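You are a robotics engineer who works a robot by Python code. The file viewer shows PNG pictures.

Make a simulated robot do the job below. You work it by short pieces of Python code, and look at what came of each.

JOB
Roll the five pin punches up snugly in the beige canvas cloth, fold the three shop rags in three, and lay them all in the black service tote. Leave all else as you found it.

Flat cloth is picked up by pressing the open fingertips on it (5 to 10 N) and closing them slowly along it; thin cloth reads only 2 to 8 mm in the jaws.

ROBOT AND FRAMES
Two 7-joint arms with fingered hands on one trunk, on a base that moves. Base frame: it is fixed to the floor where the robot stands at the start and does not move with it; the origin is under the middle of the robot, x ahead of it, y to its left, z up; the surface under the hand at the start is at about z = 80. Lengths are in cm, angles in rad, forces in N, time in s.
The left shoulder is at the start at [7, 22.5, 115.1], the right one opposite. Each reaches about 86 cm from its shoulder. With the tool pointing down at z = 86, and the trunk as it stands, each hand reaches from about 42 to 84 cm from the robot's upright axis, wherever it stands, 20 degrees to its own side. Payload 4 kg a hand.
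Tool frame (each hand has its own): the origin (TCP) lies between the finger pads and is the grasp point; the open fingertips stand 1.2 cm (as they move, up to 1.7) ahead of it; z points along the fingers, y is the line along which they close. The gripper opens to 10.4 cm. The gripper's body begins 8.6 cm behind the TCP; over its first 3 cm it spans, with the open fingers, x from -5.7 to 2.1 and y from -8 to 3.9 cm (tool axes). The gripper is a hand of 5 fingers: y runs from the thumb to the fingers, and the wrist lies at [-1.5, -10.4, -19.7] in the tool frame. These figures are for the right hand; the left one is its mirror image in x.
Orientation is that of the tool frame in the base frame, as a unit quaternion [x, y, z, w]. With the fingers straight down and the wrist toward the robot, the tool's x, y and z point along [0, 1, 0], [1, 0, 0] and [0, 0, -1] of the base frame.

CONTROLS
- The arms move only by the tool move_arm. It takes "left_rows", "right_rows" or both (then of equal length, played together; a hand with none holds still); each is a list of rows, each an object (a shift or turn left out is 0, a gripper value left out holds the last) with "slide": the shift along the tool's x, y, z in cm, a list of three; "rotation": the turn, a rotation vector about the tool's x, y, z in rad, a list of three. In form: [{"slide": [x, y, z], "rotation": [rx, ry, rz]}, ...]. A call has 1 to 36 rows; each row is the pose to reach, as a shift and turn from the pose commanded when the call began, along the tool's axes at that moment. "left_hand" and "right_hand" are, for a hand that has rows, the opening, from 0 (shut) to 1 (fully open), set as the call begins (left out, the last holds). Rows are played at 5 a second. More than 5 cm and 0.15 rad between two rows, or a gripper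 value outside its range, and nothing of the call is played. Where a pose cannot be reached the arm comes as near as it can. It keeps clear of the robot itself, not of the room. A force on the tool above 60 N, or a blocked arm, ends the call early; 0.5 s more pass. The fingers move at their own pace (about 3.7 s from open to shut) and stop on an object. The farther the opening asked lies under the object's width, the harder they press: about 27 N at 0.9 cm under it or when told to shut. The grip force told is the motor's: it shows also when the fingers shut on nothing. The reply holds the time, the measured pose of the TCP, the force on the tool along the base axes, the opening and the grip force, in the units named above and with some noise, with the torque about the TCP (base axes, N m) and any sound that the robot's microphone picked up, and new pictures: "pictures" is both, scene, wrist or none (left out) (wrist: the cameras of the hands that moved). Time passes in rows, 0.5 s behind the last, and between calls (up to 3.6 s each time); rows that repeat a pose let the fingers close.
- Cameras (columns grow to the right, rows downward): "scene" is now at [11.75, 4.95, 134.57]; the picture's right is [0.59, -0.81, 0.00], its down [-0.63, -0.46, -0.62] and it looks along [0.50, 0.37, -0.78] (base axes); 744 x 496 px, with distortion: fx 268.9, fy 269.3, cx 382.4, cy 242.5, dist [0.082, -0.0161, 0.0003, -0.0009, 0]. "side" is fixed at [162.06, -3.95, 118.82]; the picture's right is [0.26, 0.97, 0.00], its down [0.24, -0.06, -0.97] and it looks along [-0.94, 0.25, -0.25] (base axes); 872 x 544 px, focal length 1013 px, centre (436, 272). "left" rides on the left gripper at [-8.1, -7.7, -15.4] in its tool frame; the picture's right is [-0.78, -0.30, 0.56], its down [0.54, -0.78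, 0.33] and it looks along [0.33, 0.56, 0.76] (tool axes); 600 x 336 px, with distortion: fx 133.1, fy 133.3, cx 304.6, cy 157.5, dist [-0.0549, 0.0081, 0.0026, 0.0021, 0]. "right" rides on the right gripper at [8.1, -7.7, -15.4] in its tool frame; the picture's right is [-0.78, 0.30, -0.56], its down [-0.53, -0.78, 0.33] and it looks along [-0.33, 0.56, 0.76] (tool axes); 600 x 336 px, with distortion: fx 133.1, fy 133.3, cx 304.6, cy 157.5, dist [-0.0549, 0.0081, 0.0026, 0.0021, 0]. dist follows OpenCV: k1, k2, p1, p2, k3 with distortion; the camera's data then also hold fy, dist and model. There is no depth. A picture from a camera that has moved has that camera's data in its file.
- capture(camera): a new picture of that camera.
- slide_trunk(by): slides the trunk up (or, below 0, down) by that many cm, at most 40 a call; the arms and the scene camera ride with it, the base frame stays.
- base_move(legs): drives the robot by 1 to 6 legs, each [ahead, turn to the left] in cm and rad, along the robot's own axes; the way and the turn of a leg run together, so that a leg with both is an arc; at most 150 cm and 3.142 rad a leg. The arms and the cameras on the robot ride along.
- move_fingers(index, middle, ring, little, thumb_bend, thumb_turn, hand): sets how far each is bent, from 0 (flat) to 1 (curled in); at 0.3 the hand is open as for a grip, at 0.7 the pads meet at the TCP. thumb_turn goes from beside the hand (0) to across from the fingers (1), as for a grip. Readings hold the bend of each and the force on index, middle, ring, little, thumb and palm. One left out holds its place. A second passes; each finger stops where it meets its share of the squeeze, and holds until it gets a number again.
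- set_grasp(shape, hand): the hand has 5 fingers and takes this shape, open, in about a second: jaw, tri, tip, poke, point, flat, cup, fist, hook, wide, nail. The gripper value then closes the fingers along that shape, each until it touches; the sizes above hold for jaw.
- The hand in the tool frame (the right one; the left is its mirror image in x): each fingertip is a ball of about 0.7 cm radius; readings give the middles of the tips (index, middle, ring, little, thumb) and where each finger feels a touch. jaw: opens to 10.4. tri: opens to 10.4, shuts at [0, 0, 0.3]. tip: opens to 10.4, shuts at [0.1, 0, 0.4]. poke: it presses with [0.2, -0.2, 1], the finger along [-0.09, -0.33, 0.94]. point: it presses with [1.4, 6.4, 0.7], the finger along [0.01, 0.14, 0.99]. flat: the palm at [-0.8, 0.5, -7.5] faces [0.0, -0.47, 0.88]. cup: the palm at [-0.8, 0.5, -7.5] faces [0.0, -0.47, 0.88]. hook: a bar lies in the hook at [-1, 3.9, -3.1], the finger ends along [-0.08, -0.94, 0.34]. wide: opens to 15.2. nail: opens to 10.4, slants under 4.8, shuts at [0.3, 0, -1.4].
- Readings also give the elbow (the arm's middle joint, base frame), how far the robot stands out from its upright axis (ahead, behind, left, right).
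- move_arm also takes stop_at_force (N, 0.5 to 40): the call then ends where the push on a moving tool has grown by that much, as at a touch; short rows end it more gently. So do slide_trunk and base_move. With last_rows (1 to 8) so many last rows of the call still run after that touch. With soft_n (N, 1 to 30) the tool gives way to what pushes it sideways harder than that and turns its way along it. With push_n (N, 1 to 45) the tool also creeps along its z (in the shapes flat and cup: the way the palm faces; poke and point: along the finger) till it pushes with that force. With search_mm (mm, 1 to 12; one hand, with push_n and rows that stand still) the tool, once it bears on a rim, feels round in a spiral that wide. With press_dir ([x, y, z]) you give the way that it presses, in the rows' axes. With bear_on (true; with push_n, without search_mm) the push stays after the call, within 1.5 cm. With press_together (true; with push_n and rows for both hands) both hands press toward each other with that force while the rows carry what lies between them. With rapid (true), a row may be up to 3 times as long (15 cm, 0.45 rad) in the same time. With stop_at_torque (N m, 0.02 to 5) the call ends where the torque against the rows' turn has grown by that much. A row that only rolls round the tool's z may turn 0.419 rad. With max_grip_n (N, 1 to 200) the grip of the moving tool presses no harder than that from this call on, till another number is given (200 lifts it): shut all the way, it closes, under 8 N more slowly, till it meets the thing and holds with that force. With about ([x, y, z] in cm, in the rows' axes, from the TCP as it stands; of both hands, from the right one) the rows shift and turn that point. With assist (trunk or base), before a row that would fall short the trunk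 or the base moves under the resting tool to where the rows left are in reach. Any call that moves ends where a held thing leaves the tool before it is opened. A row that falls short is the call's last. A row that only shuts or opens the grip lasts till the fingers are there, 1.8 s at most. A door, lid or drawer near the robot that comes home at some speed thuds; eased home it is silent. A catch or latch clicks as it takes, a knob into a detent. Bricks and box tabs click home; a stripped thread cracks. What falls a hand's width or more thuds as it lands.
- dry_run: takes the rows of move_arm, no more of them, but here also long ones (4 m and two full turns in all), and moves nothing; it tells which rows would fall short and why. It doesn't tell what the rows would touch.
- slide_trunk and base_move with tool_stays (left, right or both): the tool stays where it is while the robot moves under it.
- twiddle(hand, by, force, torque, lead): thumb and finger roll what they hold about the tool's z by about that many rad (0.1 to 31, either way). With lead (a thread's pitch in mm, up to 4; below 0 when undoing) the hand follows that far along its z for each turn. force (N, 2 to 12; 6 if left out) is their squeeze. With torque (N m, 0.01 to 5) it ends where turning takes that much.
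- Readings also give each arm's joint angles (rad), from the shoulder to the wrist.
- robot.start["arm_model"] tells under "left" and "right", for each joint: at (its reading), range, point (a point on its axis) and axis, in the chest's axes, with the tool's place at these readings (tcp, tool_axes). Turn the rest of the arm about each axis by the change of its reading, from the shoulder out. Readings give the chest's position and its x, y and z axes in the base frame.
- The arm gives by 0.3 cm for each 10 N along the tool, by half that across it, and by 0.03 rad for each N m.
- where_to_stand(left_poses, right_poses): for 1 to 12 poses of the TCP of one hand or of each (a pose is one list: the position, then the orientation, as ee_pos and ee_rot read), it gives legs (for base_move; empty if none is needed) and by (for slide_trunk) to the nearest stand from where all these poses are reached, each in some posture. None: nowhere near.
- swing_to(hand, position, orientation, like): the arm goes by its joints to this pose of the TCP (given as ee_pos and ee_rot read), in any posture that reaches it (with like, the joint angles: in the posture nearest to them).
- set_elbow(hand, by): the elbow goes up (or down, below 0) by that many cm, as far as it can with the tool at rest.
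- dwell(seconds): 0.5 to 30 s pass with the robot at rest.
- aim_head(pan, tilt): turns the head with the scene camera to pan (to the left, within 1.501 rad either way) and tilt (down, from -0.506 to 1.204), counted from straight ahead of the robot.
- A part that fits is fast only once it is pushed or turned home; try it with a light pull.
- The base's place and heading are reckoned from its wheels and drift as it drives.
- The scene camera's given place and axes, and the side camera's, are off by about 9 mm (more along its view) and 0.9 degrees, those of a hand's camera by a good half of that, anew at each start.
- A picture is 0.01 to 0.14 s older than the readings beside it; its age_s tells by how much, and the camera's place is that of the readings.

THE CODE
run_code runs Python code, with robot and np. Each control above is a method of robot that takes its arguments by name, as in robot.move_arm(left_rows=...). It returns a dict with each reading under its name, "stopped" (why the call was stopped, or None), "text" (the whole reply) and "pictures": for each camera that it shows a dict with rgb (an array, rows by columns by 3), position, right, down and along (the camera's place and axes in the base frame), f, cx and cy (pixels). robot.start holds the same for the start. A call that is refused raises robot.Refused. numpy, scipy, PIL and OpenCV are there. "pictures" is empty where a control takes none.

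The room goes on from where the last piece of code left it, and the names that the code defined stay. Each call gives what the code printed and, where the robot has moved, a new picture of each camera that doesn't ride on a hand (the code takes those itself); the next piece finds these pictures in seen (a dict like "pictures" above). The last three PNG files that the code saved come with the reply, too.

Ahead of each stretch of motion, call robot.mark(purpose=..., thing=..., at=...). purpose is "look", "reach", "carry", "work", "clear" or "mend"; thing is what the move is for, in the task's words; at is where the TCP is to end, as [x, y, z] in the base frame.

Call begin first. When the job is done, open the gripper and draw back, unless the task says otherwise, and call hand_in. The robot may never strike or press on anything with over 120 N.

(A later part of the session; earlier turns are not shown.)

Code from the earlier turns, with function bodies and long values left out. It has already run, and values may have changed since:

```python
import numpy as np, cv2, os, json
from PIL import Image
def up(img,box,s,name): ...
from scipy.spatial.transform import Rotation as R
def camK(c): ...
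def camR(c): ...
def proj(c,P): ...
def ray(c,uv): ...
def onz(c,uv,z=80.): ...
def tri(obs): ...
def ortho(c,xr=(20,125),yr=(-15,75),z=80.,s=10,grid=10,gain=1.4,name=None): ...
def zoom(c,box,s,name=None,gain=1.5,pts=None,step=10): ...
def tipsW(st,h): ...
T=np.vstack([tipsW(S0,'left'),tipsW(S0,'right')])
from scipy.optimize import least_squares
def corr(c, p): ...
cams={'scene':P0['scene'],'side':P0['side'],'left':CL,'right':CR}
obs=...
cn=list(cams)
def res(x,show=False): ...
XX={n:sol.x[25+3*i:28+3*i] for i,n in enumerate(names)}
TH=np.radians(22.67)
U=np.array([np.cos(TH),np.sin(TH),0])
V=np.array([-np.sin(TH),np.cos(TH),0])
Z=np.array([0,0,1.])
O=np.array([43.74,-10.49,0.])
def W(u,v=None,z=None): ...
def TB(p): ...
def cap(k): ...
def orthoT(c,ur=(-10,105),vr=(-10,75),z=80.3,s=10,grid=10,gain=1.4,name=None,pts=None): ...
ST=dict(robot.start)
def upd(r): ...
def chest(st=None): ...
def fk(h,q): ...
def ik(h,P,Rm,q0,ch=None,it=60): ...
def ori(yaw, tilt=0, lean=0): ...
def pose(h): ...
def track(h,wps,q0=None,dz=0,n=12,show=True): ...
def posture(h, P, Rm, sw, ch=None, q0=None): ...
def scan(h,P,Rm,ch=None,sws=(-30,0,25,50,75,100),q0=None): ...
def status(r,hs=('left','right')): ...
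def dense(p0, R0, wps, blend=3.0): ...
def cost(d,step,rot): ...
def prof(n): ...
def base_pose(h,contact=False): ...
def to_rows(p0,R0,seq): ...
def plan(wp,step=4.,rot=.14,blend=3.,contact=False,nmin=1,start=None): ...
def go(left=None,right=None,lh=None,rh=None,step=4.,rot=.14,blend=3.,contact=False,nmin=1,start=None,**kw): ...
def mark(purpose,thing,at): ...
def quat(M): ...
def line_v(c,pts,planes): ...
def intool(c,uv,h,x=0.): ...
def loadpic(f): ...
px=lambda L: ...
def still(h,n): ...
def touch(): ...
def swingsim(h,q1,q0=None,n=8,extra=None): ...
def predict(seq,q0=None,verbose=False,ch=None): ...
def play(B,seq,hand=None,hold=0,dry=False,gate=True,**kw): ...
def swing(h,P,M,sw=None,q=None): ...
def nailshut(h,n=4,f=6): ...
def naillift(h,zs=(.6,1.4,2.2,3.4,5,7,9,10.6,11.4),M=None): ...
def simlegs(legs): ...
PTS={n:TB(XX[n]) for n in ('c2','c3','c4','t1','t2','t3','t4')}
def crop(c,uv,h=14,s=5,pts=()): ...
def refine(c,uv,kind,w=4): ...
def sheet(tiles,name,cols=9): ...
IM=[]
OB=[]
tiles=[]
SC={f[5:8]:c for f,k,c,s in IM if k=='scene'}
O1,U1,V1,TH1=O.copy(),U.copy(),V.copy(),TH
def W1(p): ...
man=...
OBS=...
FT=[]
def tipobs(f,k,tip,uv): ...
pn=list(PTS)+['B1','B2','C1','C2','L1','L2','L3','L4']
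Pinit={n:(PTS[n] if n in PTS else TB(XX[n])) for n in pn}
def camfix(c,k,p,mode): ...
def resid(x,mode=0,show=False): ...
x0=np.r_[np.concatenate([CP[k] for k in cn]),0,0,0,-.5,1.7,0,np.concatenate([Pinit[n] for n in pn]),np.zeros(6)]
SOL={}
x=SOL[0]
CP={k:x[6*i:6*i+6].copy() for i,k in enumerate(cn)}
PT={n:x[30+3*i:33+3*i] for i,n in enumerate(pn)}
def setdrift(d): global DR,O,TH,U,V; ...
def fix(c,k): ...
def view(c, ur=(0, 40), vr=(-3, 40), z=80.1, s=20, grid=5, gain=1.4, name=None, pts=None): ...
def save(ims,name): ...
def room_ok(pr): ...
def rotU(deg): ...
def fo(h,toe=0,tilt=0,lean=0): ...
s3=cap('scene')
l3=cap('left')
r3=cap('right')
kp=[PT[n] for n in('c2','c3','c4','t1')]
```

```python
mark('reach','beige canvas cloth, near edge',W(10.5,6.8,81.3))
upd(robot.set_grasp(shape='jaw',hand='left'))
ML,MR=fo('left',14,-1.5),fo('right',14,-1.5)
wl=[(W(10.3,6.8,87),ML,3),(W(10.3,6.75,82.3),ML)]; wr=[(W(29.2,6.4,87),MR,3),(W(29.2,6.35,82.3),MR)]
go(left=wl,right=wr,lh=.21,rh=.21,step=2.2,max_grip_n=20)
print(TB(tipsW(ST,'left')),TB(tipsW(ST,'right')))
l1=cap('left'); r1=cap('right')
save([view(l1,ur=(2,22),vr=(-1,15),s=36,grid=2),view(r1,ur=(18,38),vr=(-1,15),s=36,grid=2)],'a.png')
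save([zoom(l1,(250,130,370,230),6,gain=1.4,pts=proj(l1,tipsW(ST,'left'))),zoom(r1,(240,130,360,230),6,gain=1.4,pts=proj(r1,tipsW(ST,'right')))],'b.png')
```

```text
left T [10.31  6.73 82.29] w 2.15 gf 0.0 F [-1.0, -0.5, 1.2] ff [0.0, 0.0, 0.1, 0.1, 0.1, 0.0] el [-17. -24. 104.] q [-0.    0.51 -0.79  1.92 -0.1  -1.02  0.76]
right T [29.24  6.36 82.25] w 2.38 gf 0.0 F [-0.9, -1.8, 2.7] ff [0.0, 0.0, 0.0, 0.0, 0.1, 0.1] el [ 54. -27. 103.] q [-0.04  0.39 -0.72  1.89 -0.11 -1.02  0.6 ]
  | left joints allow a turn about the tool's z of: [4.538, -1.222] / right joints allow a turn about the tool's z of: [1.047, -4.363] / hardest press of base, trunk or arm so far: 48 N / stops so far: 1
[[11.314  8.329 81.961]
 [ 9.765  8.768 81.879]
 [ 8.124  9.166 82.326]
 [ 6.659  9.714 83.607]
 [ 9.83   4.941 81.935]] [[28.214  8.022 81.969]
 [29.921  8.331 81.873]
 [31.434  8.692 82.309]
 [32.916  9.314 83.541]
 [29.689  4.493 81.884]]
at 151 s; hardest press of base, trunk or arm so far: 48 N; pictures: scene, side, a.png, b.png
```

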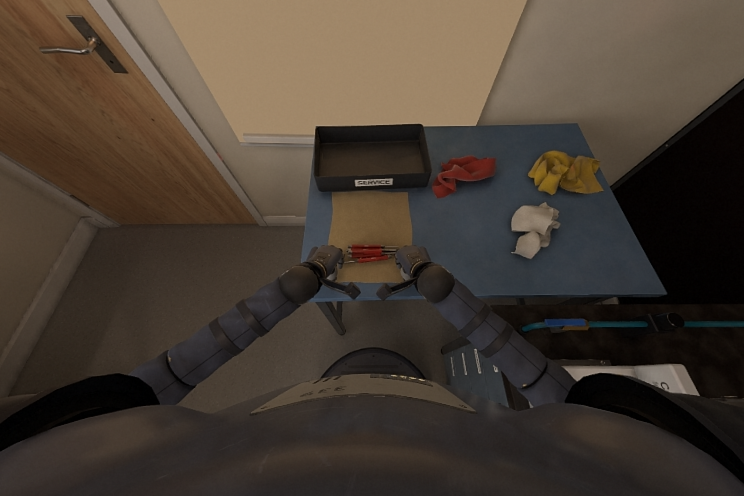

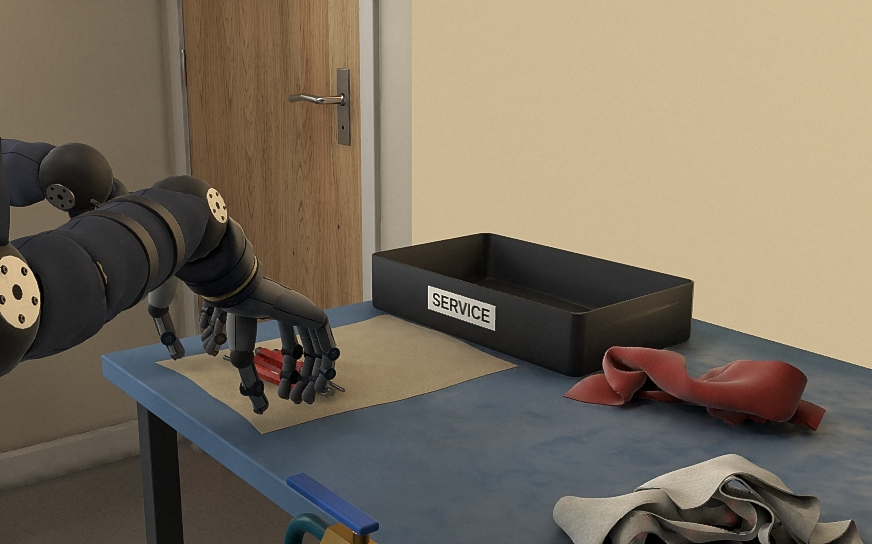

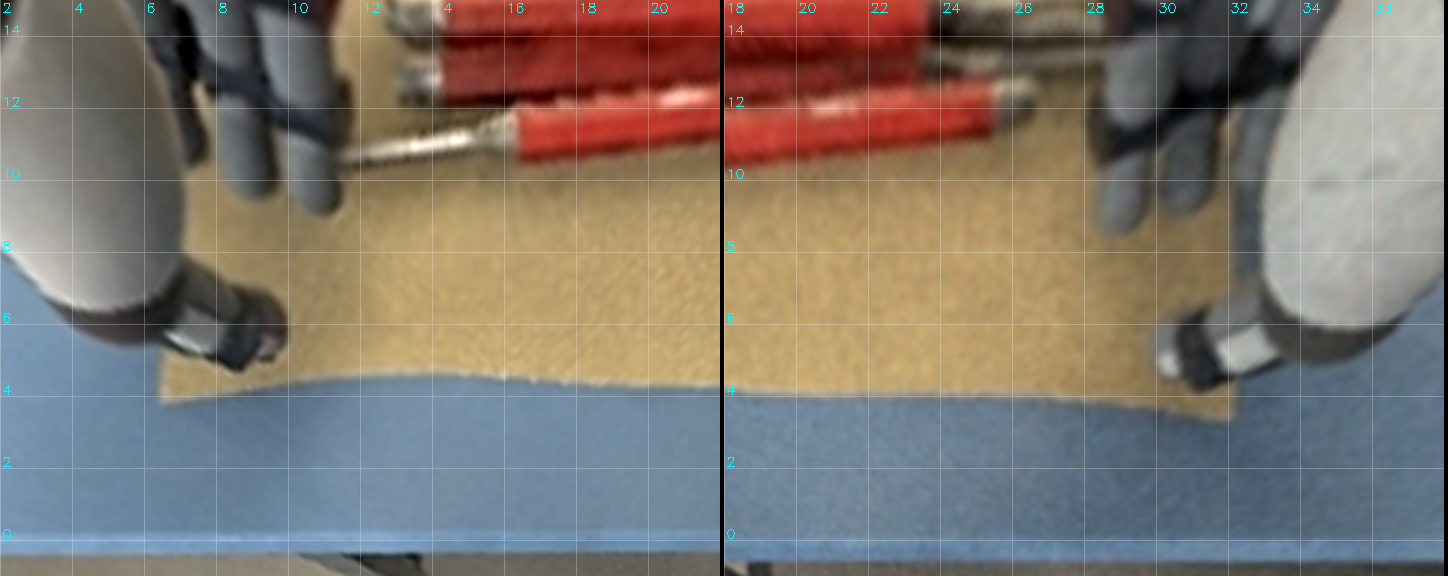

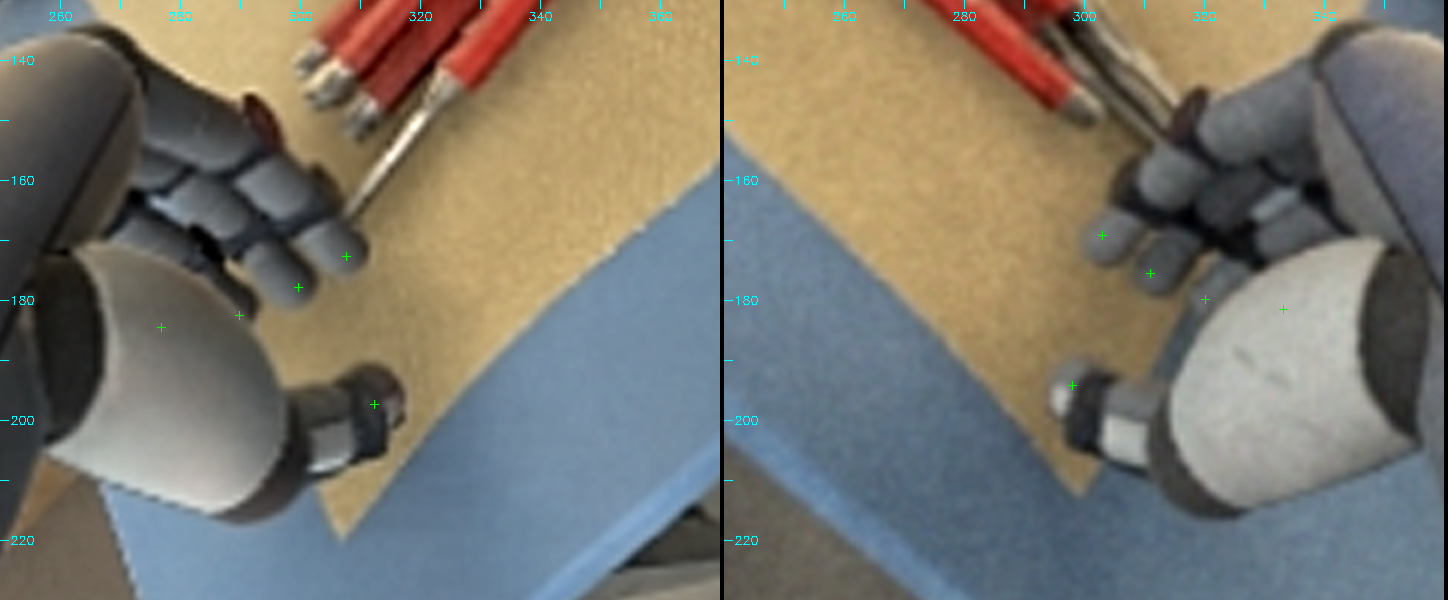

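```python
go(left=[(W(10.3,6.9,81.3),ML)],right=[(W(29.2,6.35,81.3),MR)],nmin=3,hold=4,push_n=7); touch()
print(TB(tipsW(ST,'left'))[[0,1,4]],TB(tipsW(ST,'right'))[[0,1,4]])
```

```text
left T [10.36  6.91 81.21] w 2.2 gf 0.0 F [-0.4, -1.7, 5.1] ff [0.1, 0.1, 0.1, 0.0, 0.6, 0.1] el [-17. -24. 104.] q [-0.    0.49 -0.79  1.88 -0.11 -1.    0.77]
right T [29.14  6.29 81.18] w 2.41 gf 0.0 F [0.7, -1.7, 6.7] ff [0.0, 0.0, 0.0, 0.1, 0.1, 0.0] el [ 54. -27. 103.] q [-0.05  0.39 -0.72  1.86 -0.11 -0.98  0.6 ]
  | left joints allow a turn about the tool's z of: [4.363, -1.222] / right joints allow a turn about the tool's z of: [1.047, -4.189] / hardest press of base, trunk or arm so far: 48 N / stops so far: 1
['left_touch: [-, -, -, -, [-0.29, -2.21, 1.21]]']
[[11.353  8.521 80.878]
 [ 9.799  8.945 80.795]
 [ 9.903  5.118 80.859]] [[28.104  7.945 80.913]
 [29.807  8.268 80.802]
 [29.607  4.429 80.804]]
at 152 s; hardest press of base, trunk or arm so far: 48 N; pictures: scene, side
```

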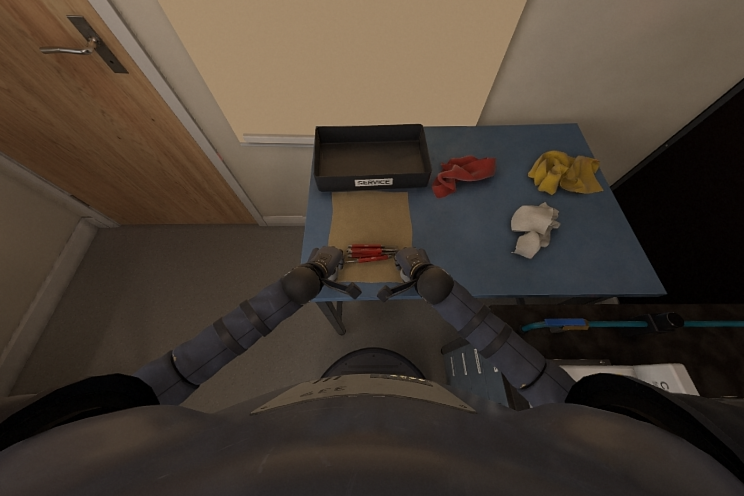

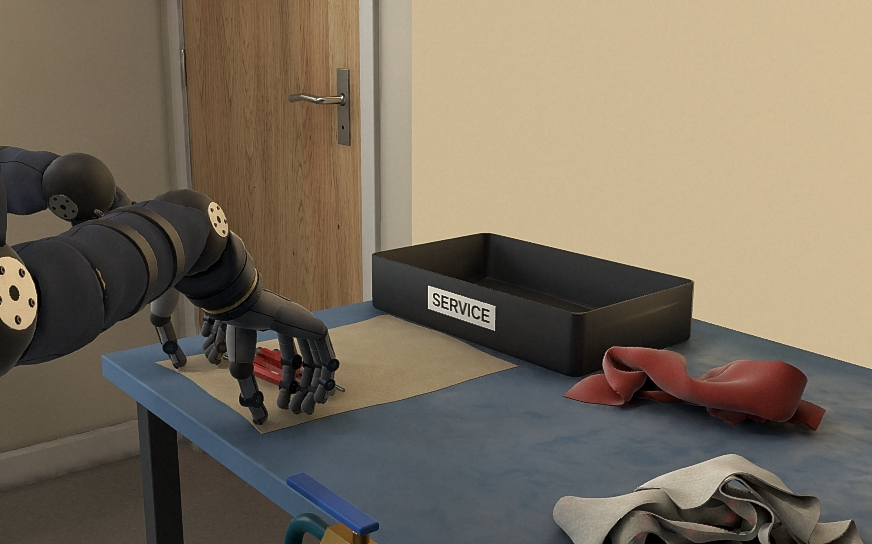

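```python
def both(n): return {**still('left',n),**still('right',n)}
def hands(name='b.png',box=(230,110,380,235),s=4.7):
    l1=cap('left'); r1=cap('right'); x0,y0,x1,y1=box
    save([zoom(l1,box,s,gain=1.4),zoom(r1,(609-x1,y0,609-x0,y1),s,gain=1.4)],name); return l1,r1
mark('work','beige canvas cloth, pinch the edge',W(10.3,6.9,81.2))
status(robot.move_arm(**both(6),left_hand=0,right_hand=0,push_n=7,max_grip_n=20)); touch()
print(ST['left_fingertips'],ST['right_fingertips'])
l1,r1=hands(); sd1=cap('side'); zoom(sd1,(130,280,400,450),5,'a.png',gain=1.3)
```

```text
left T [10.39  6.9  81.14] w 0.0 gf 20.3 F [0.9, -0.9, 7.0] ff [0.2, 0.1, 0.1, 0.0, 0.0, 0.0] el [-17. -24. 104.] q [-0.    0.49 -0.79  1.88 -0.12 -0.99  0.77]
right T [29.14  6.34 81.12] w 0.0 gf 19.3 F [-0.1, -0.6, 7.1] ff [0.0, 0.1, 0.0, 0.0, 0.0, 0.1] el [ 54. -27. 103.] q [-0.05  0.39 -0.72  1.85 -0.11 -0.97  0.6 ]
  | left joints allow a turn about the tool's z of: [4.363, -1.222] / right joints allow a turn about the tool's z of: [1.047, -4.189] / hardest press of base, trunk or arm so far: 48 N / stops so far: 1
[]
[[-0.85, 0.11, 0.48], [1.03, -0.14, 0.33], [2.73, -0.08, 0.1], [4.23, 0.2, -1.22], [0.06, -0.07, 0.26]] [[0.66, 0.17, 0.4], [-1.1, -0.08, 0.4], [-2.85, 0.01, 0.11], [-4.16, 0.21, -1.26], [-0.1, -0.18, 0.2]]
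at 155 s; hardest press of base, trunk or arm so far: 48 N; pictures: scene, side, b.png, a.png
```

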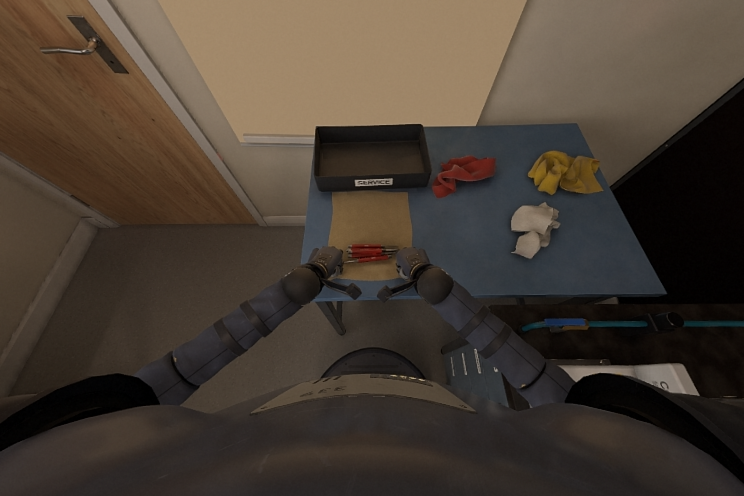

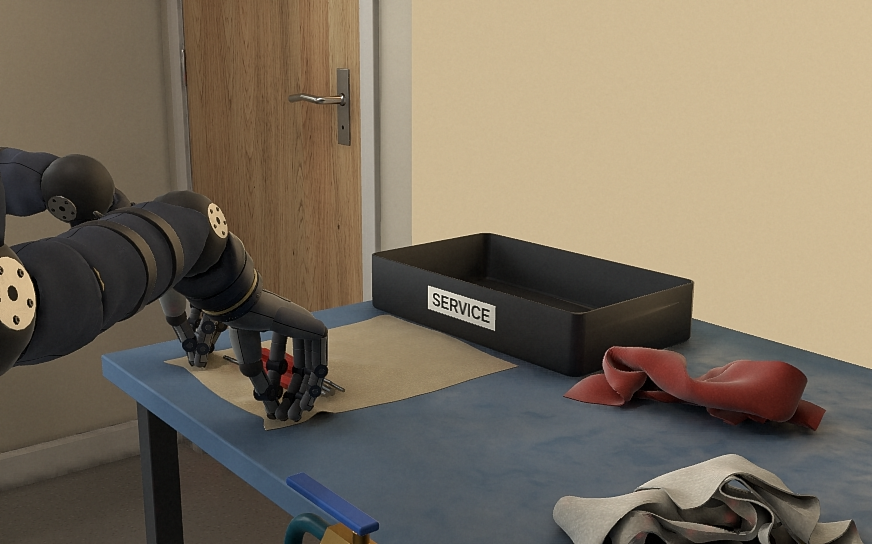

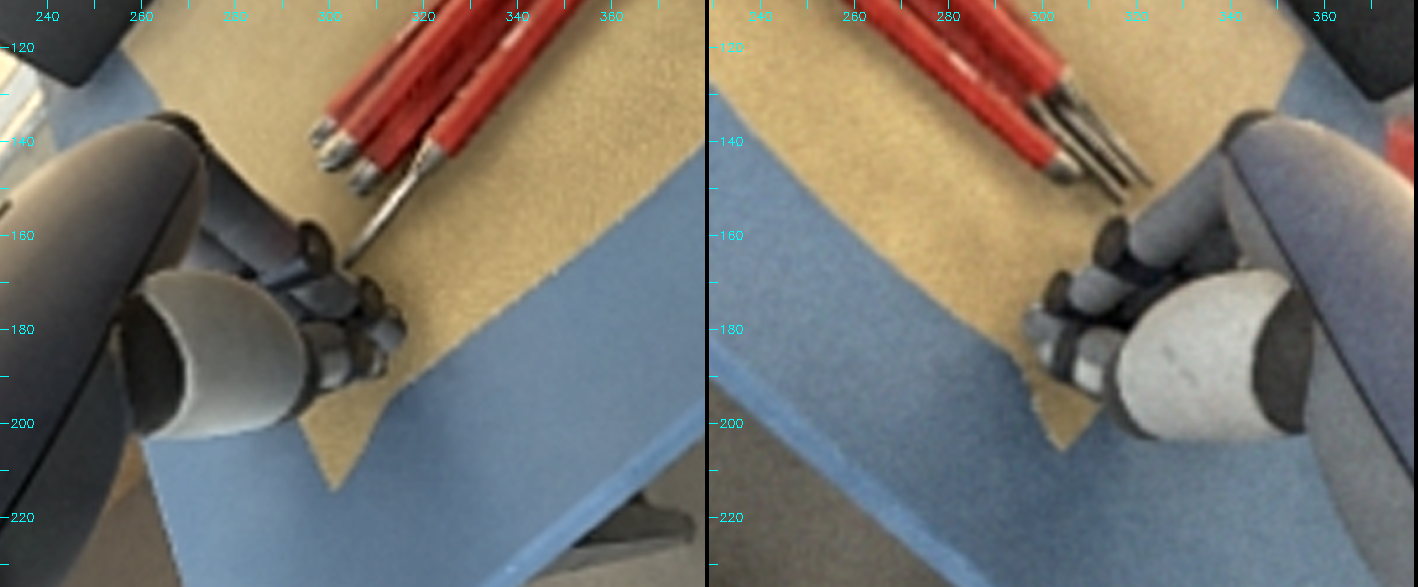

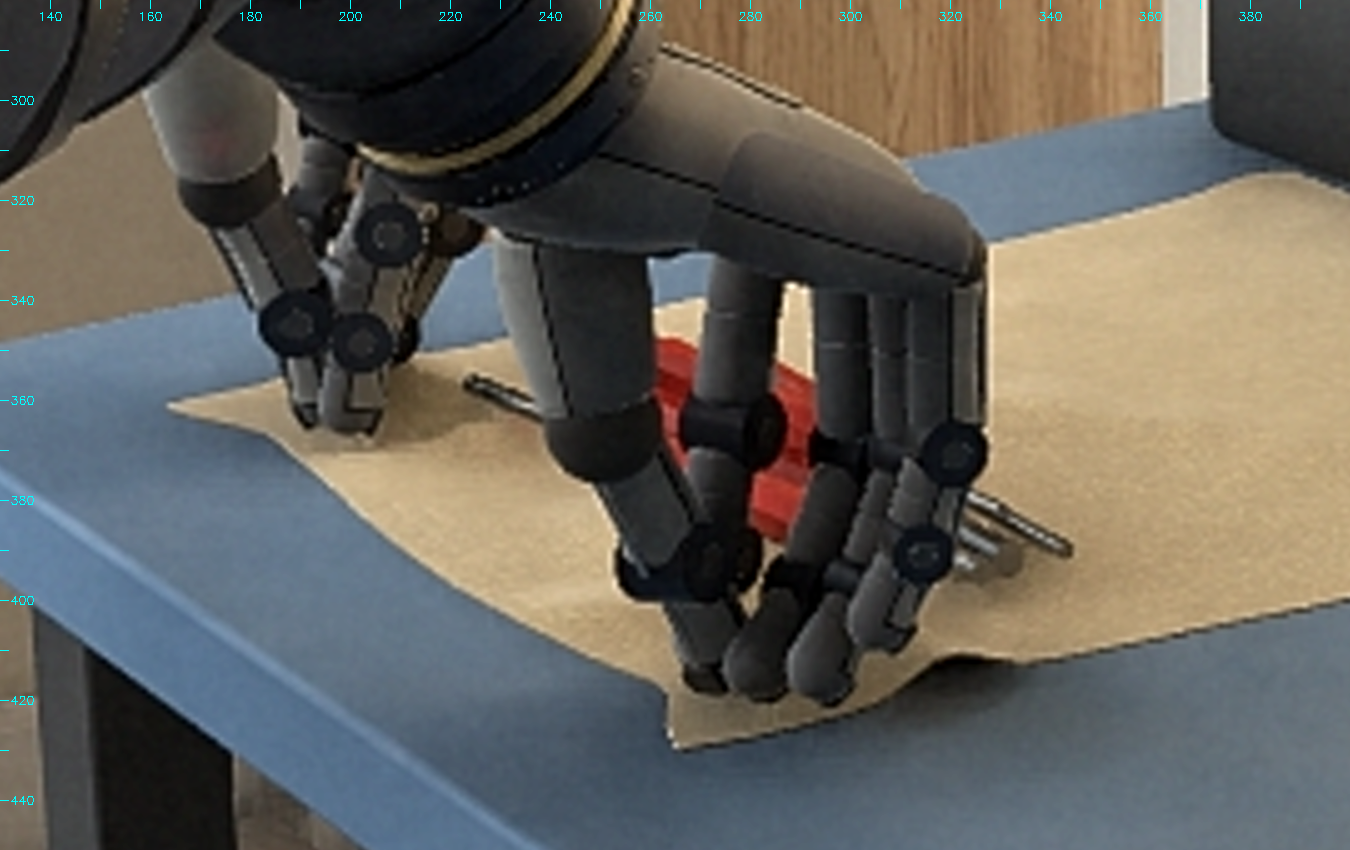

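```python
go(left=[(W(10.3,7.6,84),ML)],right=[(W(29.2,7.2,84),MR)],step=1,contact=True); touch()
l1,r1=hands(); sd1=cap('side'); zoom(sd1,(130,280,400,450),5,'a.png',gain=1.3)
```

```text
left T [10.21  7.63 83.88] w 0.0 gf 2.7 F [-1.6, -0.1, -0.8] ff [0.1, 0.0, 0.0, 0.1, 0.0, 0.0] el [-17. -23. 104.] q [ 0.02  0.5  -0.78  1.95 -0.08 -1.08  0.74]
right T [29.21  7.24 83.98] w 0.0 gf 3.1 F [-1.1, -0.8, 0.3] ff [0.0, 0.0, 0.0, 0.1, 0.0, 0.0] el [ 54. -26. 103.] q [-0.02  0.39 -0.71  1.93 -0.06 -1.06  0.57]
  | left joints allow a turn about the tool's z of: [4.363, -1.396] / right joints allow a turn about the tool's z of: [1.047, -4.189] / hardest press of base, trunk or arm so far: 48 N / stops so far: 1
[]
at 159 s; hardest press of base, trunk or arm so far: 48 N; pictures: scene, side, b.png, a.png
```

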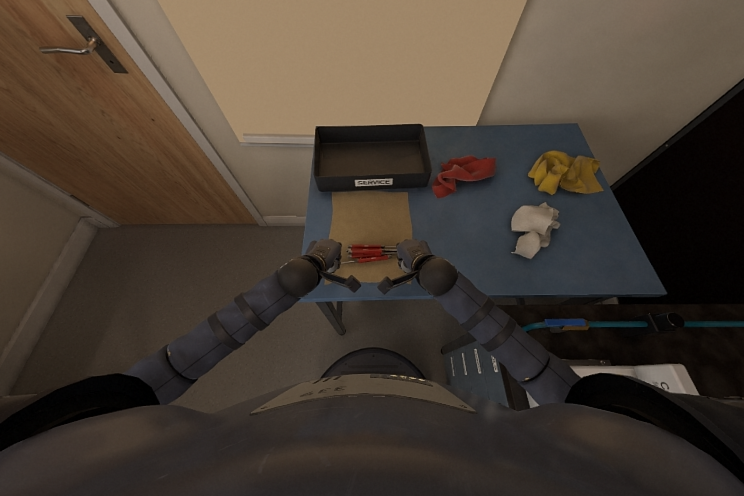

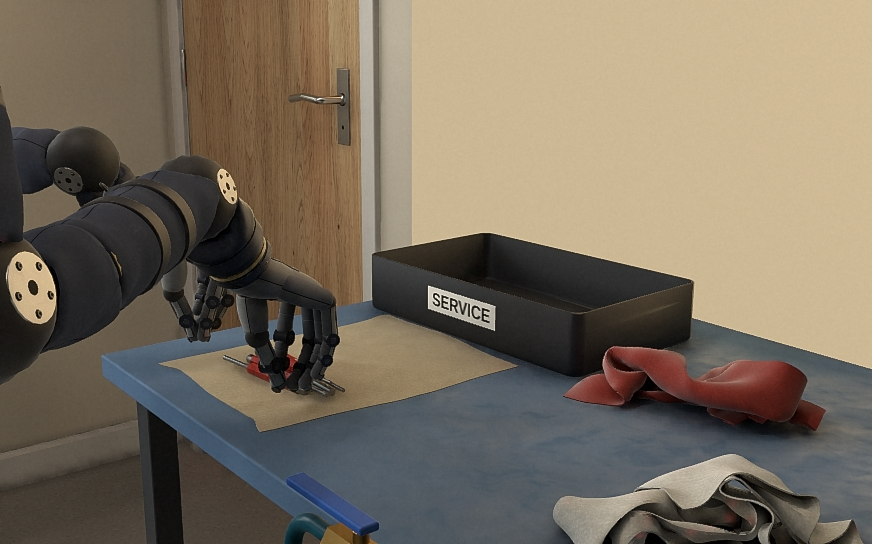

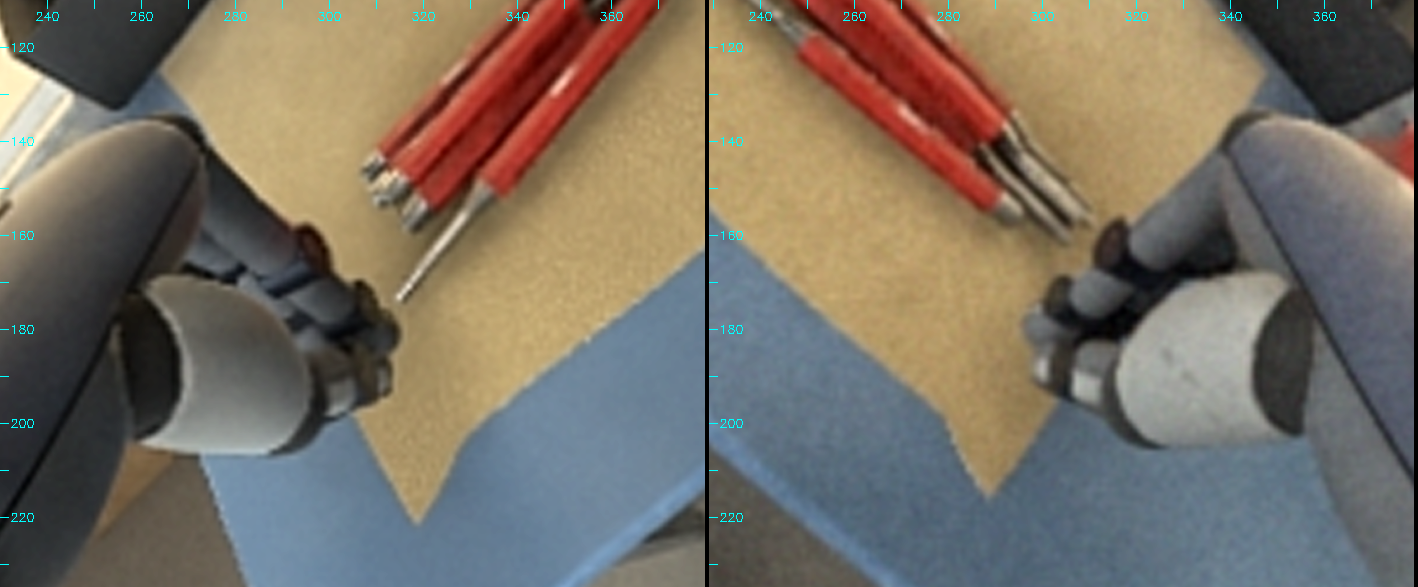

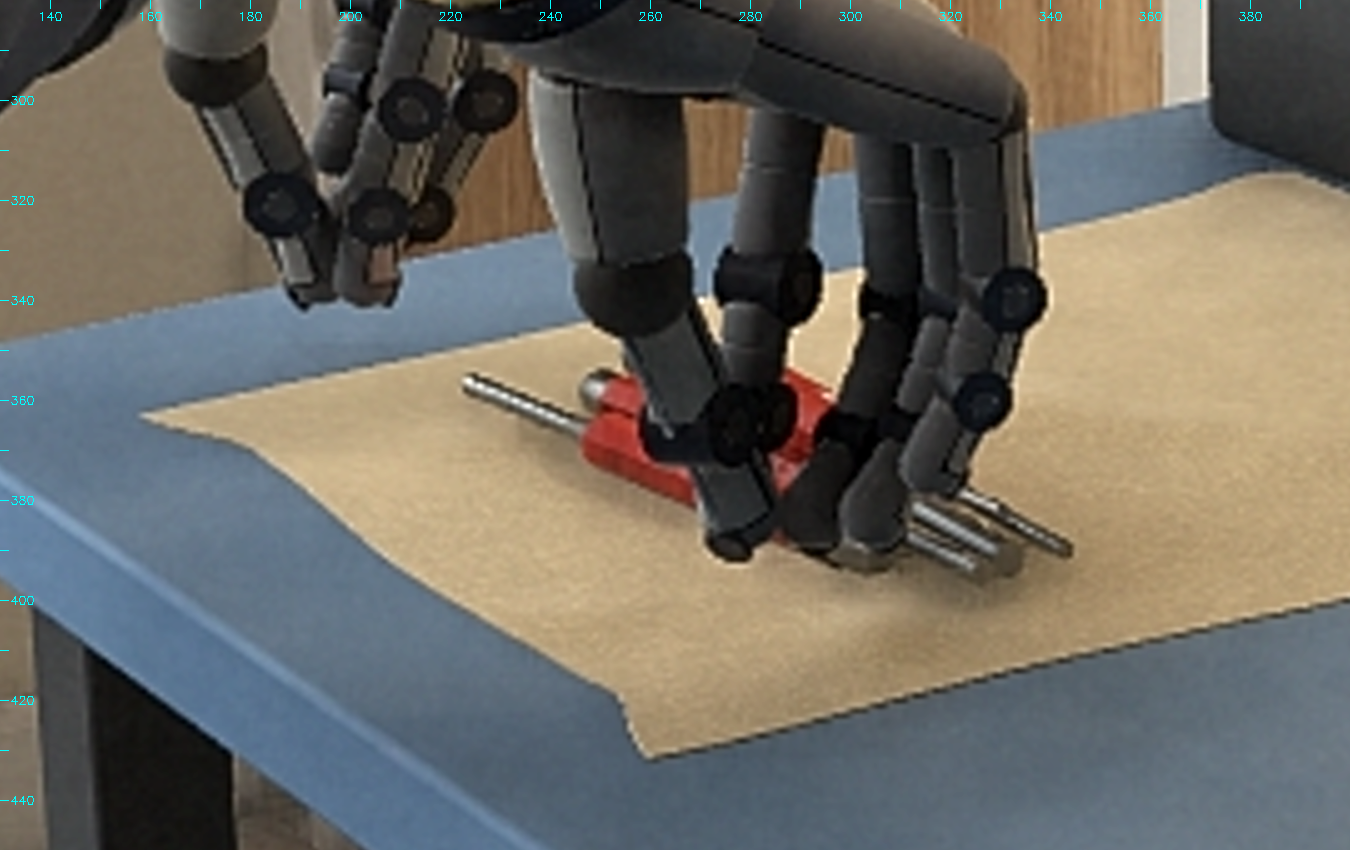

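```python
save([view(l1,ur=(3,27),vr=(0,16),s=30,grid=2),view(r1,ur=(12,36),vr=(0,16),s=30,grid=2)],'a.png')
view(sd1,ur=(3,36),vr=(0,16),s=40,grid=2,name='b.png')
g=cv2.cvtColor(sd1['rgb'],cv2.COLOR_RGB2GRAY).astype(np.float32); g=cv2.GaussianBlur(g,(0,0),1.2); e=np.clip((g-150)*4+128,0,255).astype(np.uint8)
zoom(np.dstack([e]*3),(140,300,540,450),3.5,'c.png',gain=1)
```

```text
at 159 s; hardest press of base, trunk or arm so far: 48 N; pictures: a.png, b.png, c.png
```

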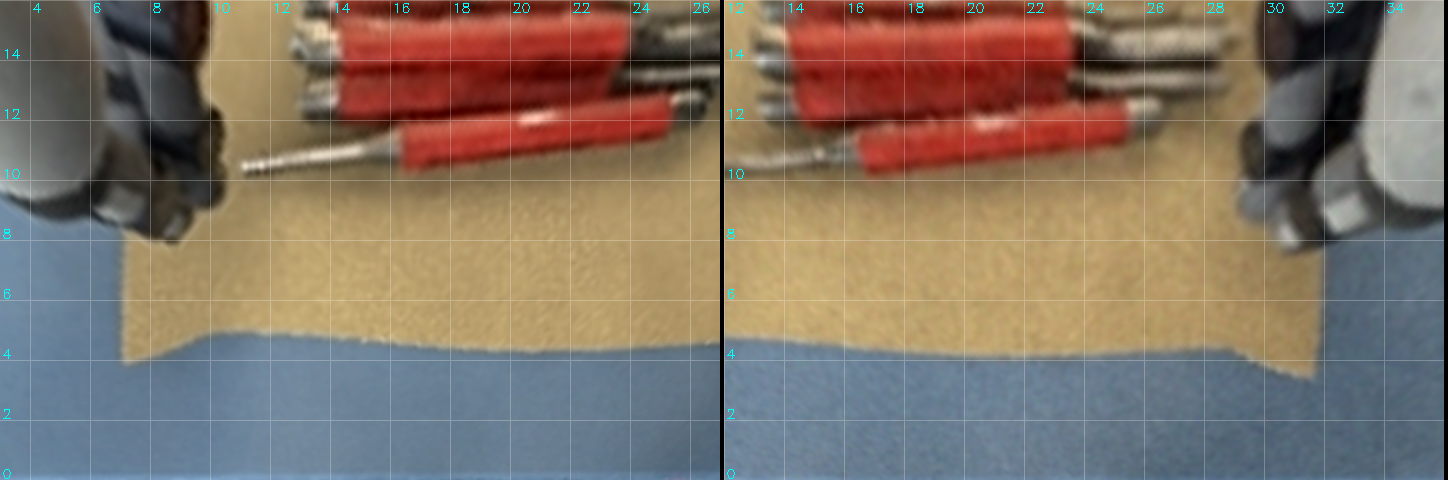

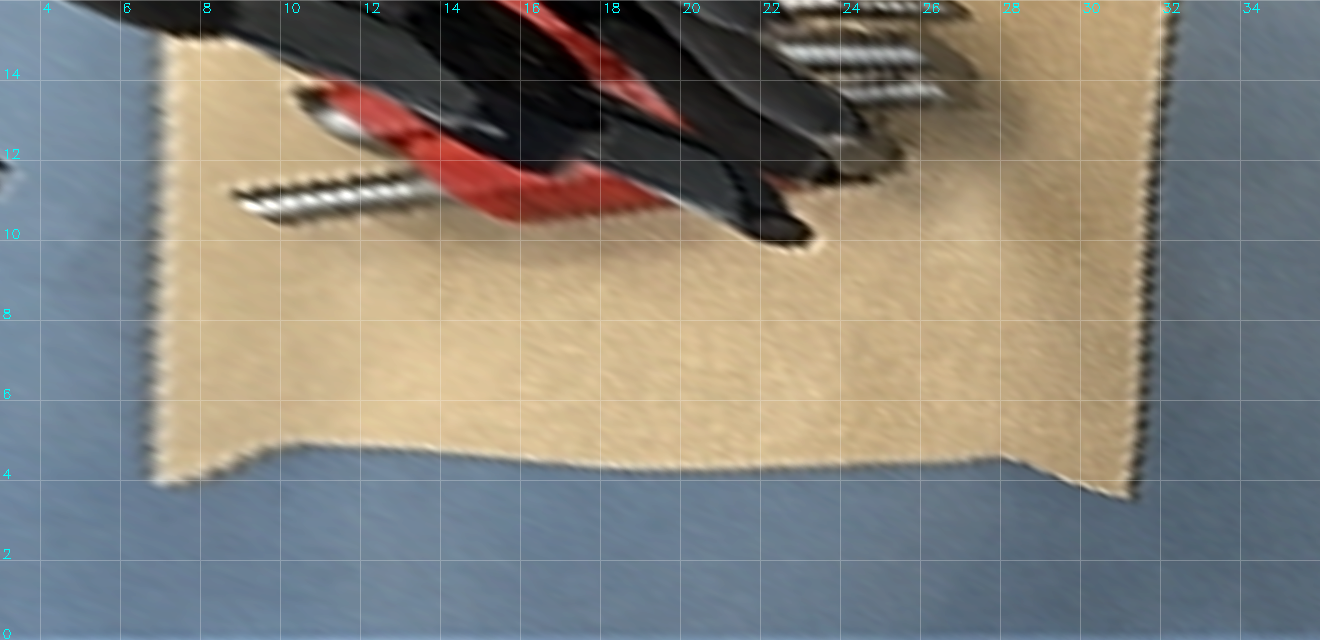

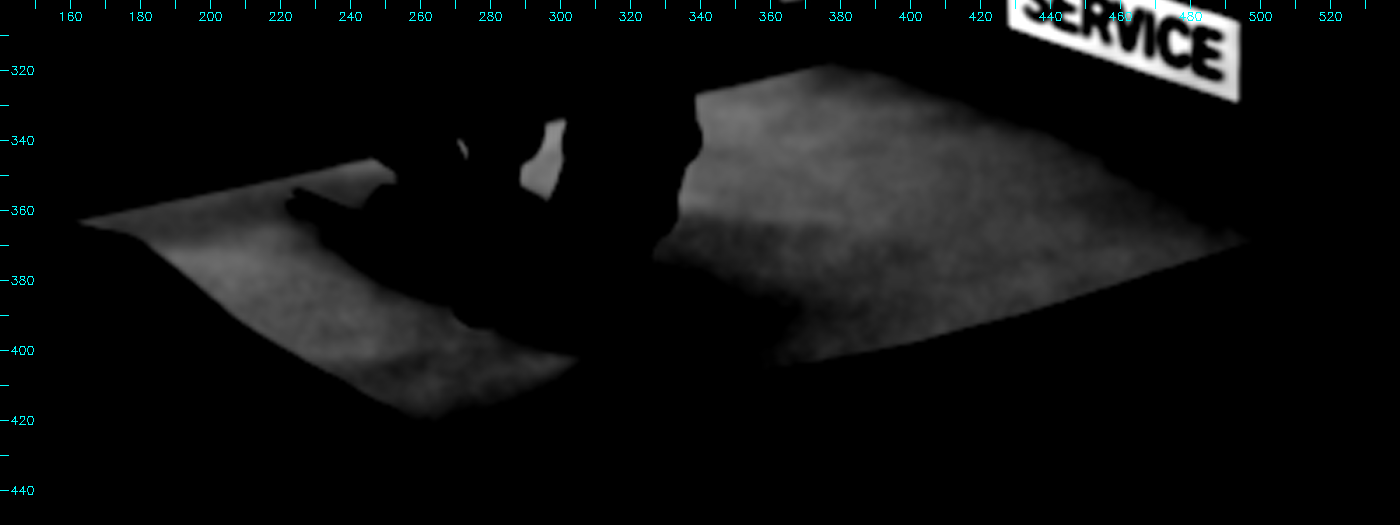

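```python
def mir(h,p): return np.array([-p[0] if h=='left' else p[0],p[1],p[2]],float)
def at(h,M,ptool,target): return (W(target)-M@mir(h,ptool),M)
MID=np.array([-1.1,5.9,.4])
ML,MR=fo('left',0,-20,15),fo('right',0,-20,15)
pl=at('left',ML,MID,[11.9,8.3,82.2]); pr_=at('right',MR,MID,[27.5,8.1,82.2]); print(TB(pl[0]),TB(pr_[0]))
wl=[(pl[0]+Z*4,ML,1.5),pl]; wr=[(pr_[0]+Z*4,MR,1.5),pr_]
go(left=wl+[(pl[0]-Z*1.3,ML),(pl[0]-Z*1.3-V*8.3,ML),(W(12.7,-2,80),fo('left',0,-45,15)),(W(12.7,5,87),fo('left',0,10,15)),(W(12.7,12,82),fo('left',0,45,15))],
   right=wr+[(pr_[0]-Z*1.3,MR),(pr_[0]-Z*1.3-V*8.3,MR),(W(26.7,-2,80),fo('right',0,-45,15)),(W(26.7,5,87),fo('right',0,10,15)),(W(26.7,12,82),fo('right',0,45,15))],dry=True)
```

```text
[12.859  2.526 80.813] [26.541  2.326 80.813]
 pred left n 21 err 32.5 margin 0.26 q [-0.69 -0.14 -0.14  1.64 -1.7   0.08  1.73] elbow end [  2. -45. 108.] min [-17. -46. 104.] max [  2. -25. 108.]
 pred right n 21 err 0.0 margin 0.11 q [ 0.47  0.11 -0.55  1.18  0.56 -1.57  0.59] elbow end [ 45. -11. 105.] min [ 32. -48. 102.] max [ 54. -11. 109.]
 dry: left falls short in model | every row is in reach
at 162 s; hardest press of base, trunk or arm so far: 48 N; pictures: scene, side
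```

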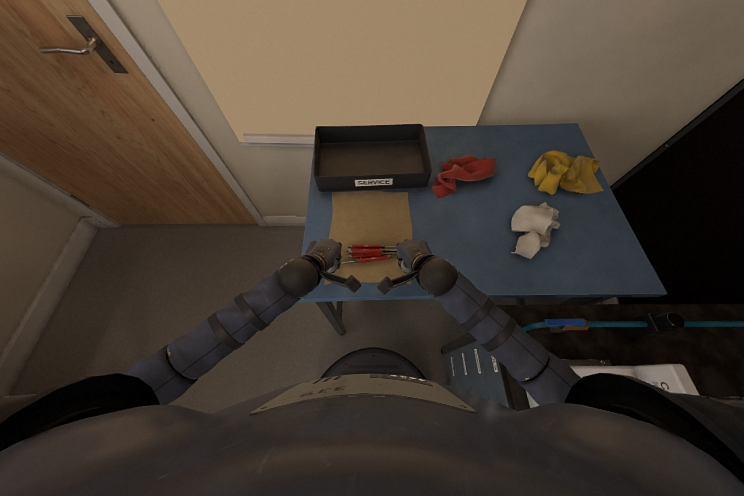

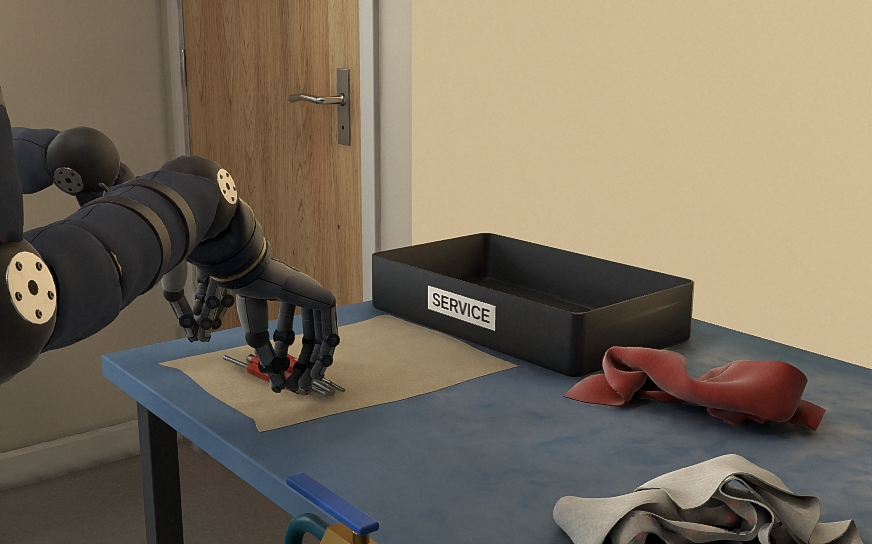

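```python
def trial(wp,dz=0,dv=0,du=0,q0=None,step=3,rot=.1,start=None,show=(5,)):
    ch=(chest()[0]+Z*dz+V*dv+U*du,chest()[1]); st=start or {h:(pose(h)[0]+Z*dz+V*dv+U*du,pose(h)[1]) for h in wp}
    B,seq,n=plan(wp,step,rot,start=st); pr=predict(seq,q0=q0,verbose=True,ch=ch)
    for h in pr:
        for j in show: print('    q%d'%(j+1),pr[h]['Q'][::2,j].round(1))
    print('   room:',room_ok(pr)); return pr
for dz,dv,tl,ln in((0,0,-35,15),(-6,0,-40,15),(0,-7,-45,15),(-4,-7,-45,15)):
    print(dz,dv,tl,ln); w={}
    for h,u in(('left',12.7),('right',26.7)):
        M=fo(h,0,-20,ln); w[h]=[(W(u,2.4,85),M),(W(u,2.4,79.5),M),(W(u,-5.9,79.5),M),(W(u,-2,80),fo(h,0,tl,ln)),(W(u,5,87),fo(h,0,10,ln)),(W(u,12,82),fo(h,0,45,ln))]
    trial(w,dz,dv)
```

```text
0 0 -35 15
 pred left n 25 err 0.0 margin 0.43 q [ 0.46  0.22 -0.61  1.25  0.67 -1.54  0.67] elbow end [ -8. -10. 106.] min [-17. -46. 104.] max [ -6. -10. 108.]
 pred right n 25 err 0.0 margin 0.16 q [ 0.49  0.15 -0.62  1.18  0.63 -1.54  0.64] elbow end [ 47. -10. 106.] min [ 34. -48. 103.] max [ 55. -10. 109.]
    q6 [-1.  -0.8 -0.6 -0.4 -0.2 -0.3 -0.6 -0.9 -1.1 -1.3 -1.4 -1.5 -1.5]
    q6 [-1.  -0.8 -0.5 -0.3  0.   0.1 -0.5 -0.9 -1.1 -1.3 -1.4 -1.5 -1.5]
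   room: None
-6 0 -40 15
 pred left n 27 err 0.0 margin 0.25 q [ 0.43  0.18 -0.46  1.43  0.59 -1.75  0.68] elbow end [ -7. -10.  99.] min [-17. -46.  97.] max [ -7. -10. 103.]
 pred right n 27 err 0.0 margin 0.11 q [ 0.47  0.12 -0.5   1.36  0.56 -1.75  0.65] elbow end [ 46. -10. 100.] min [ 32. -50.  96.] max [ 54. -10. 105.]
    q6 [-1.1 -0.9 -0.8 -0.6 -0.5 -0.4 -0.3 -0.7 -1.1 -1.3 -1.5 -1.6 -1.7 -1.8]
    q6 [-1.  -0.9 -0.7 -0.5 -0.3  0.3 -0.4 -0.8 -1.1 -1.4 -1.5 -1.7 -1.7 -1.7]
   room: right arm near the cabinet
0 -7 -45 15
 pred left n 29 err 0.0 margin 0.11 q [ 0.67  0.1  -0.56  0.85  0.65 -1.46  0.51] elbow end [ -4. -11. 109.] min [-17. -50. 103.] max [  6. -11. 109.]
 pred right n 29 err 0.0 margin 0.09 q [ 0.74  0.04 -0.68  0.73  0.72 -1.4   0.5 ] elbow end [ 43. -10. 111.] min [ 32. -50. 102.] max [ 54. -10. 111.]
    q6 [-1.  -0.8 -0.6 -0.5 -0.3  0.3  0.4 -0.2 -0.6 -0.9 -1.2 -1.3 -1.4 -1.5 -1.5]
    q6 [-1.  -0.8 -0.6 -0.4 -0.2  0.3  0.4 -0.3 -0.7 -0.9 -1.1 -1.3 -1.4 -1.4 -1.4]
   room: None
-4 -7 -45 15
 pred left n 29 err 0.0 margin 0.04 q [ 0.67  0.16 -0.6   1.01  0.71 -1.56  0.6 ] elbow end [ -6. -11. 105.] min [-17. -50.  99.] max [  9. -11. 105.]
 pred right n 29 err 0.0 margin 0.14 q [ 0.72  0.07 -0.62  0.91  0.68 -1.54  0.56] elbow end [ 44. -11. 106.] min [ 33. -51.  98.] max [ 54. -11. 106.]
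    q6 [-1.  -0.9 -0.7 -0.6 -0.4  0.3  0.3 -0.5 -0.8 -1.  -1.3 -1.4 -1.5 -1.5 -1.6]
    q6 [-1.  -0.9 -0.7 -0.5 -0.4  0.1  0.2 -0.5 -0.8 -1.  -1.3 -1.4 -1.5 -1.5 -1.5]
   room: right arm near the cabinet
at 162 s; hardest press of base, trunk or arm so far: 48 N; pictures: none, as the robot has not moved
```

```python
for dz,dv,tl,ln,toe,du in((0,0,-35,0,8,9.6),(0,0,-35,6,0,9.2),(0,0,-35,-5,22,9.0),(0,-8,-35,8,0,8.6)):
    print(dz,dv,tl,ln,toe); w={}
    for h,u in(('left',19.7-du),('right',19.7+du)):
        M=fo(h,toe,-14,ln); w[h]=[(W(u,2.4,85),M),(W(u,2.4,79.8),M),(W(u,-5.7,79.8),M),(W(u,-2,80),fo(h,toe,tl,ln)),(W(u,5,87),fo(h,toe,10,ln)),(W(u,12,82),fo(h,toe,45,ln))]
    pr=trial(w,dz,dv); print(pr['right']['E'][::3].round(0).tolist())
    if dv==0: go(left=w['left'],right=w['right'],dry=True)
```

```text
0 0 -35 0 8
 pred left n 24 err 0.0 margin 0.36 q [ 0.46  0.16 -0.54  1.21  0.5  -1.64  0.36] elbow end [ -6.  -9. 106.] min [-17. -39. 103.] max [ -6.  -9. 107.]
 pred right n 24 err 0.0 margin 0.34 q [ 0.47  0.02 -0.45  1.14  0.35 -1.66  0.26] elbow end [ 43. -10. 105.] min [ 43. -44. 102.] max [ 54. -10. 106.]
    q6 [-1.1 -0.9 -0.8 -0.8 -0.7 -0.7 -0.9 -1.2 -1.4 -1.5 -1.6 -1.6]
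    q6 [-1.  -0.8 -0.7 -0.6 -0.5 -0.5 -0.8 -1.1 -1.4 -1.5 -1.6 -1.7]
   room: None
[[54.0, -28.0, 103.0], [52.0, -36.0, 104.0], [50.0, -43.0, 106.0], [47.0, -44.0, 106.0], [51.0, -37.0, 104.0], [50.0, -29.0, 102.0], [47.0, -21.0, 102.0], [44.0, -14.0, 104.0]]
 pred left n 18 err 0.0 margin 0.36 q [ 0.46  0.15 -0.53  1.21  0.49 -1.65  0.36] elbow end [ -6.  -9. 105.] min [-17. -39. 103.] max [ -6.  -9. 107.]
 pred right n 18 err 0.0 margin 0.34 q [ 0.47  0.02 -0.44  1.14  0.34 -1.67  0.26] elbow end [ 43. -10. 105.] min [ 43. -44. 102.] max [ 54. -10. 107.]
 dry: None | every row is in reach
0 0 -35 6 0
 pred left n 25 err 0.0 margin 0.34 q [ 0.43  0.13 -0.48  1.24  0.43 -1.66  0.5 ] elbow end [ -5. -10. 105.] min [-17. -41. 102.] max [ -5. -10. 107.]
 pred right n 25 err 0.0 margin 0.34 q [ 0.45  0.02 -0.43  1.16  0.32 -1.67  0.43] elbow end [ 43. -11. 105.] min [ 42. -46. 101.] max [ 54. -11. 107.]
    q6 [-1.1 -1.  -0.8 -0.7 -0.6 -0.6 -0.7 -1.  -1.3 -1.5 -1.6 -1.6 -1.7]
    q6 [-1.  -0.9 -0.7 -0.6 -0.3 -0.2 -0.6 -1.  -1.3 -1.5 -1.6 -1.7 -1.7]
   room: None
[[54.0, -28.0, 103.0], [51.0, -37.0, 104.0], [50.0, -43.0, 106.0], [46.0, -45.0, 107.0], [49.0, -41.0, 105.0], [50.0, -33.0, 102.0], [48.0, -25.0, 101.0], [45.0, -17.0, 103.0], [43.0, -11.0, 105.0]]
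 pred left n 18 err 0.0 margin 0.35 q [ 0.43  0.13 -0.49  1.24  0.44 -1.66  0.51] elbow end [ -6. -10. 105.] min [-17. -41. 102.] max [ -6. -10. 107.]
 pred right n 18 err 0.0 margin 0.34 q [ 0.45  0.02 -0.43  1.16  0.33 -1.67  0.43] elbow end [ 43. -11. 105.] min [ 40. -46. 101.] max [ 54. -11. 107.]
 dry: None | every row is in reach
0 0 -35 -5 22
 pred left n 25 err 0.0 margin 0.43 q [ 0.51  0.22 -0.66  1.19  0.68 -1.56  0.17] elbow end [ -8.  -8. 107.] min [-18. -37. 104.] max [ -8.  -8. 107.]
 pred right n 25 err 0.0 margin 0.41 q [ 0.52  0.09 -0.57  1.12  0.55 -1.6   0.09] elbow end [ 45.  -9. 106.] min [ 45. -42. 102.] max [ 55.  -9. 106.]
    q6 [-1.1 -1.  -0.8 -0.8 -0.7 -0.7 -0.8 -1.  -1.3 -1.4 -1.5 -1.5 -1.6]
    q6 [-1.  -0.9 -0.7 -0.7 -0.5 -0.4 -0.7 -1.  -1.3 -1.4 -1.5 -1.6 -1.6]
   room: None
[[54.0, -28.0, 103.0], [55.0, -33.0, 104.0], [54.0, -40.0, 106.0], [51.0, -42.0, 106.0], [53.0, -37.0, 104.0], [53.0, -29.0, 103.0], [51.0, -22.0, 103.0], [48.0, -15.0, 104.0], [45.0, -9.0, 106.0]]
 pred left n 18 err 0.0 margin 0.44 q [ 0.52  0.22 -0.66  1.19  0.69 -1.56  0.18] elbow end [ -8.  -8. 107.] min [-18. -37. 104.] max [ -8.  -8. 107.]
 pred right n 18 err 0.0 margin 0.41 q [ 0.52  0.09 -0.58  1.12  0.56 -1.59  0.09] elbow end [ 45.  -9. 106.] min [ 45. -42. 103.] max [ 55.  -9. 106.]
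 dry: None | every row is in reach
0 -8 -35 8 0
 pred left n 25 err 0.0 margin 0.46 q [ 0.72  0.06 -0.54  0.74  0.55 -1.48  0.42] elbow end [ -3. -10. 110.] min [-17. -46. 103.] max [ -3. -10. 110.]
 pred right n 25 err 0.0 margin 0.22 q [ 0.79 -0.04 -0.54  0.6   0.51 -1.44  0.37] elbow end [ 41. -10. 112.] min [ 36. -49. 102.] max [ 54. -10. 112.]
    q6 [-1.  -0.9 -0.8 -0.7 -0.5 -0.4 -0.7 -1.  -1.2 -1.4 -1.5 -1.5 -1.5]
    q6 [-1.  -0.9 -0.7 -0.6 -0.3 -0.3 -0.7 -1.  -1.2 -1.4 -1.5 -1.5 -1.4]
   room: None
[[54.0, -35.0, 103.0], [50.0, -38.0, 102.0], [49.0, -44.0, 103.0], [36.0, -49.0, 105.0], [50.0, -40.0, 102.0], [51.0, -32.0, 102.0], [49.0, -24.0, 103.0], [45.0, -17.0, 106.0], [41.0, -10.0, 112.0]]
at 165 s; hardest press of base, trunk or arm so far: 48 N; pictures: scene, side
```

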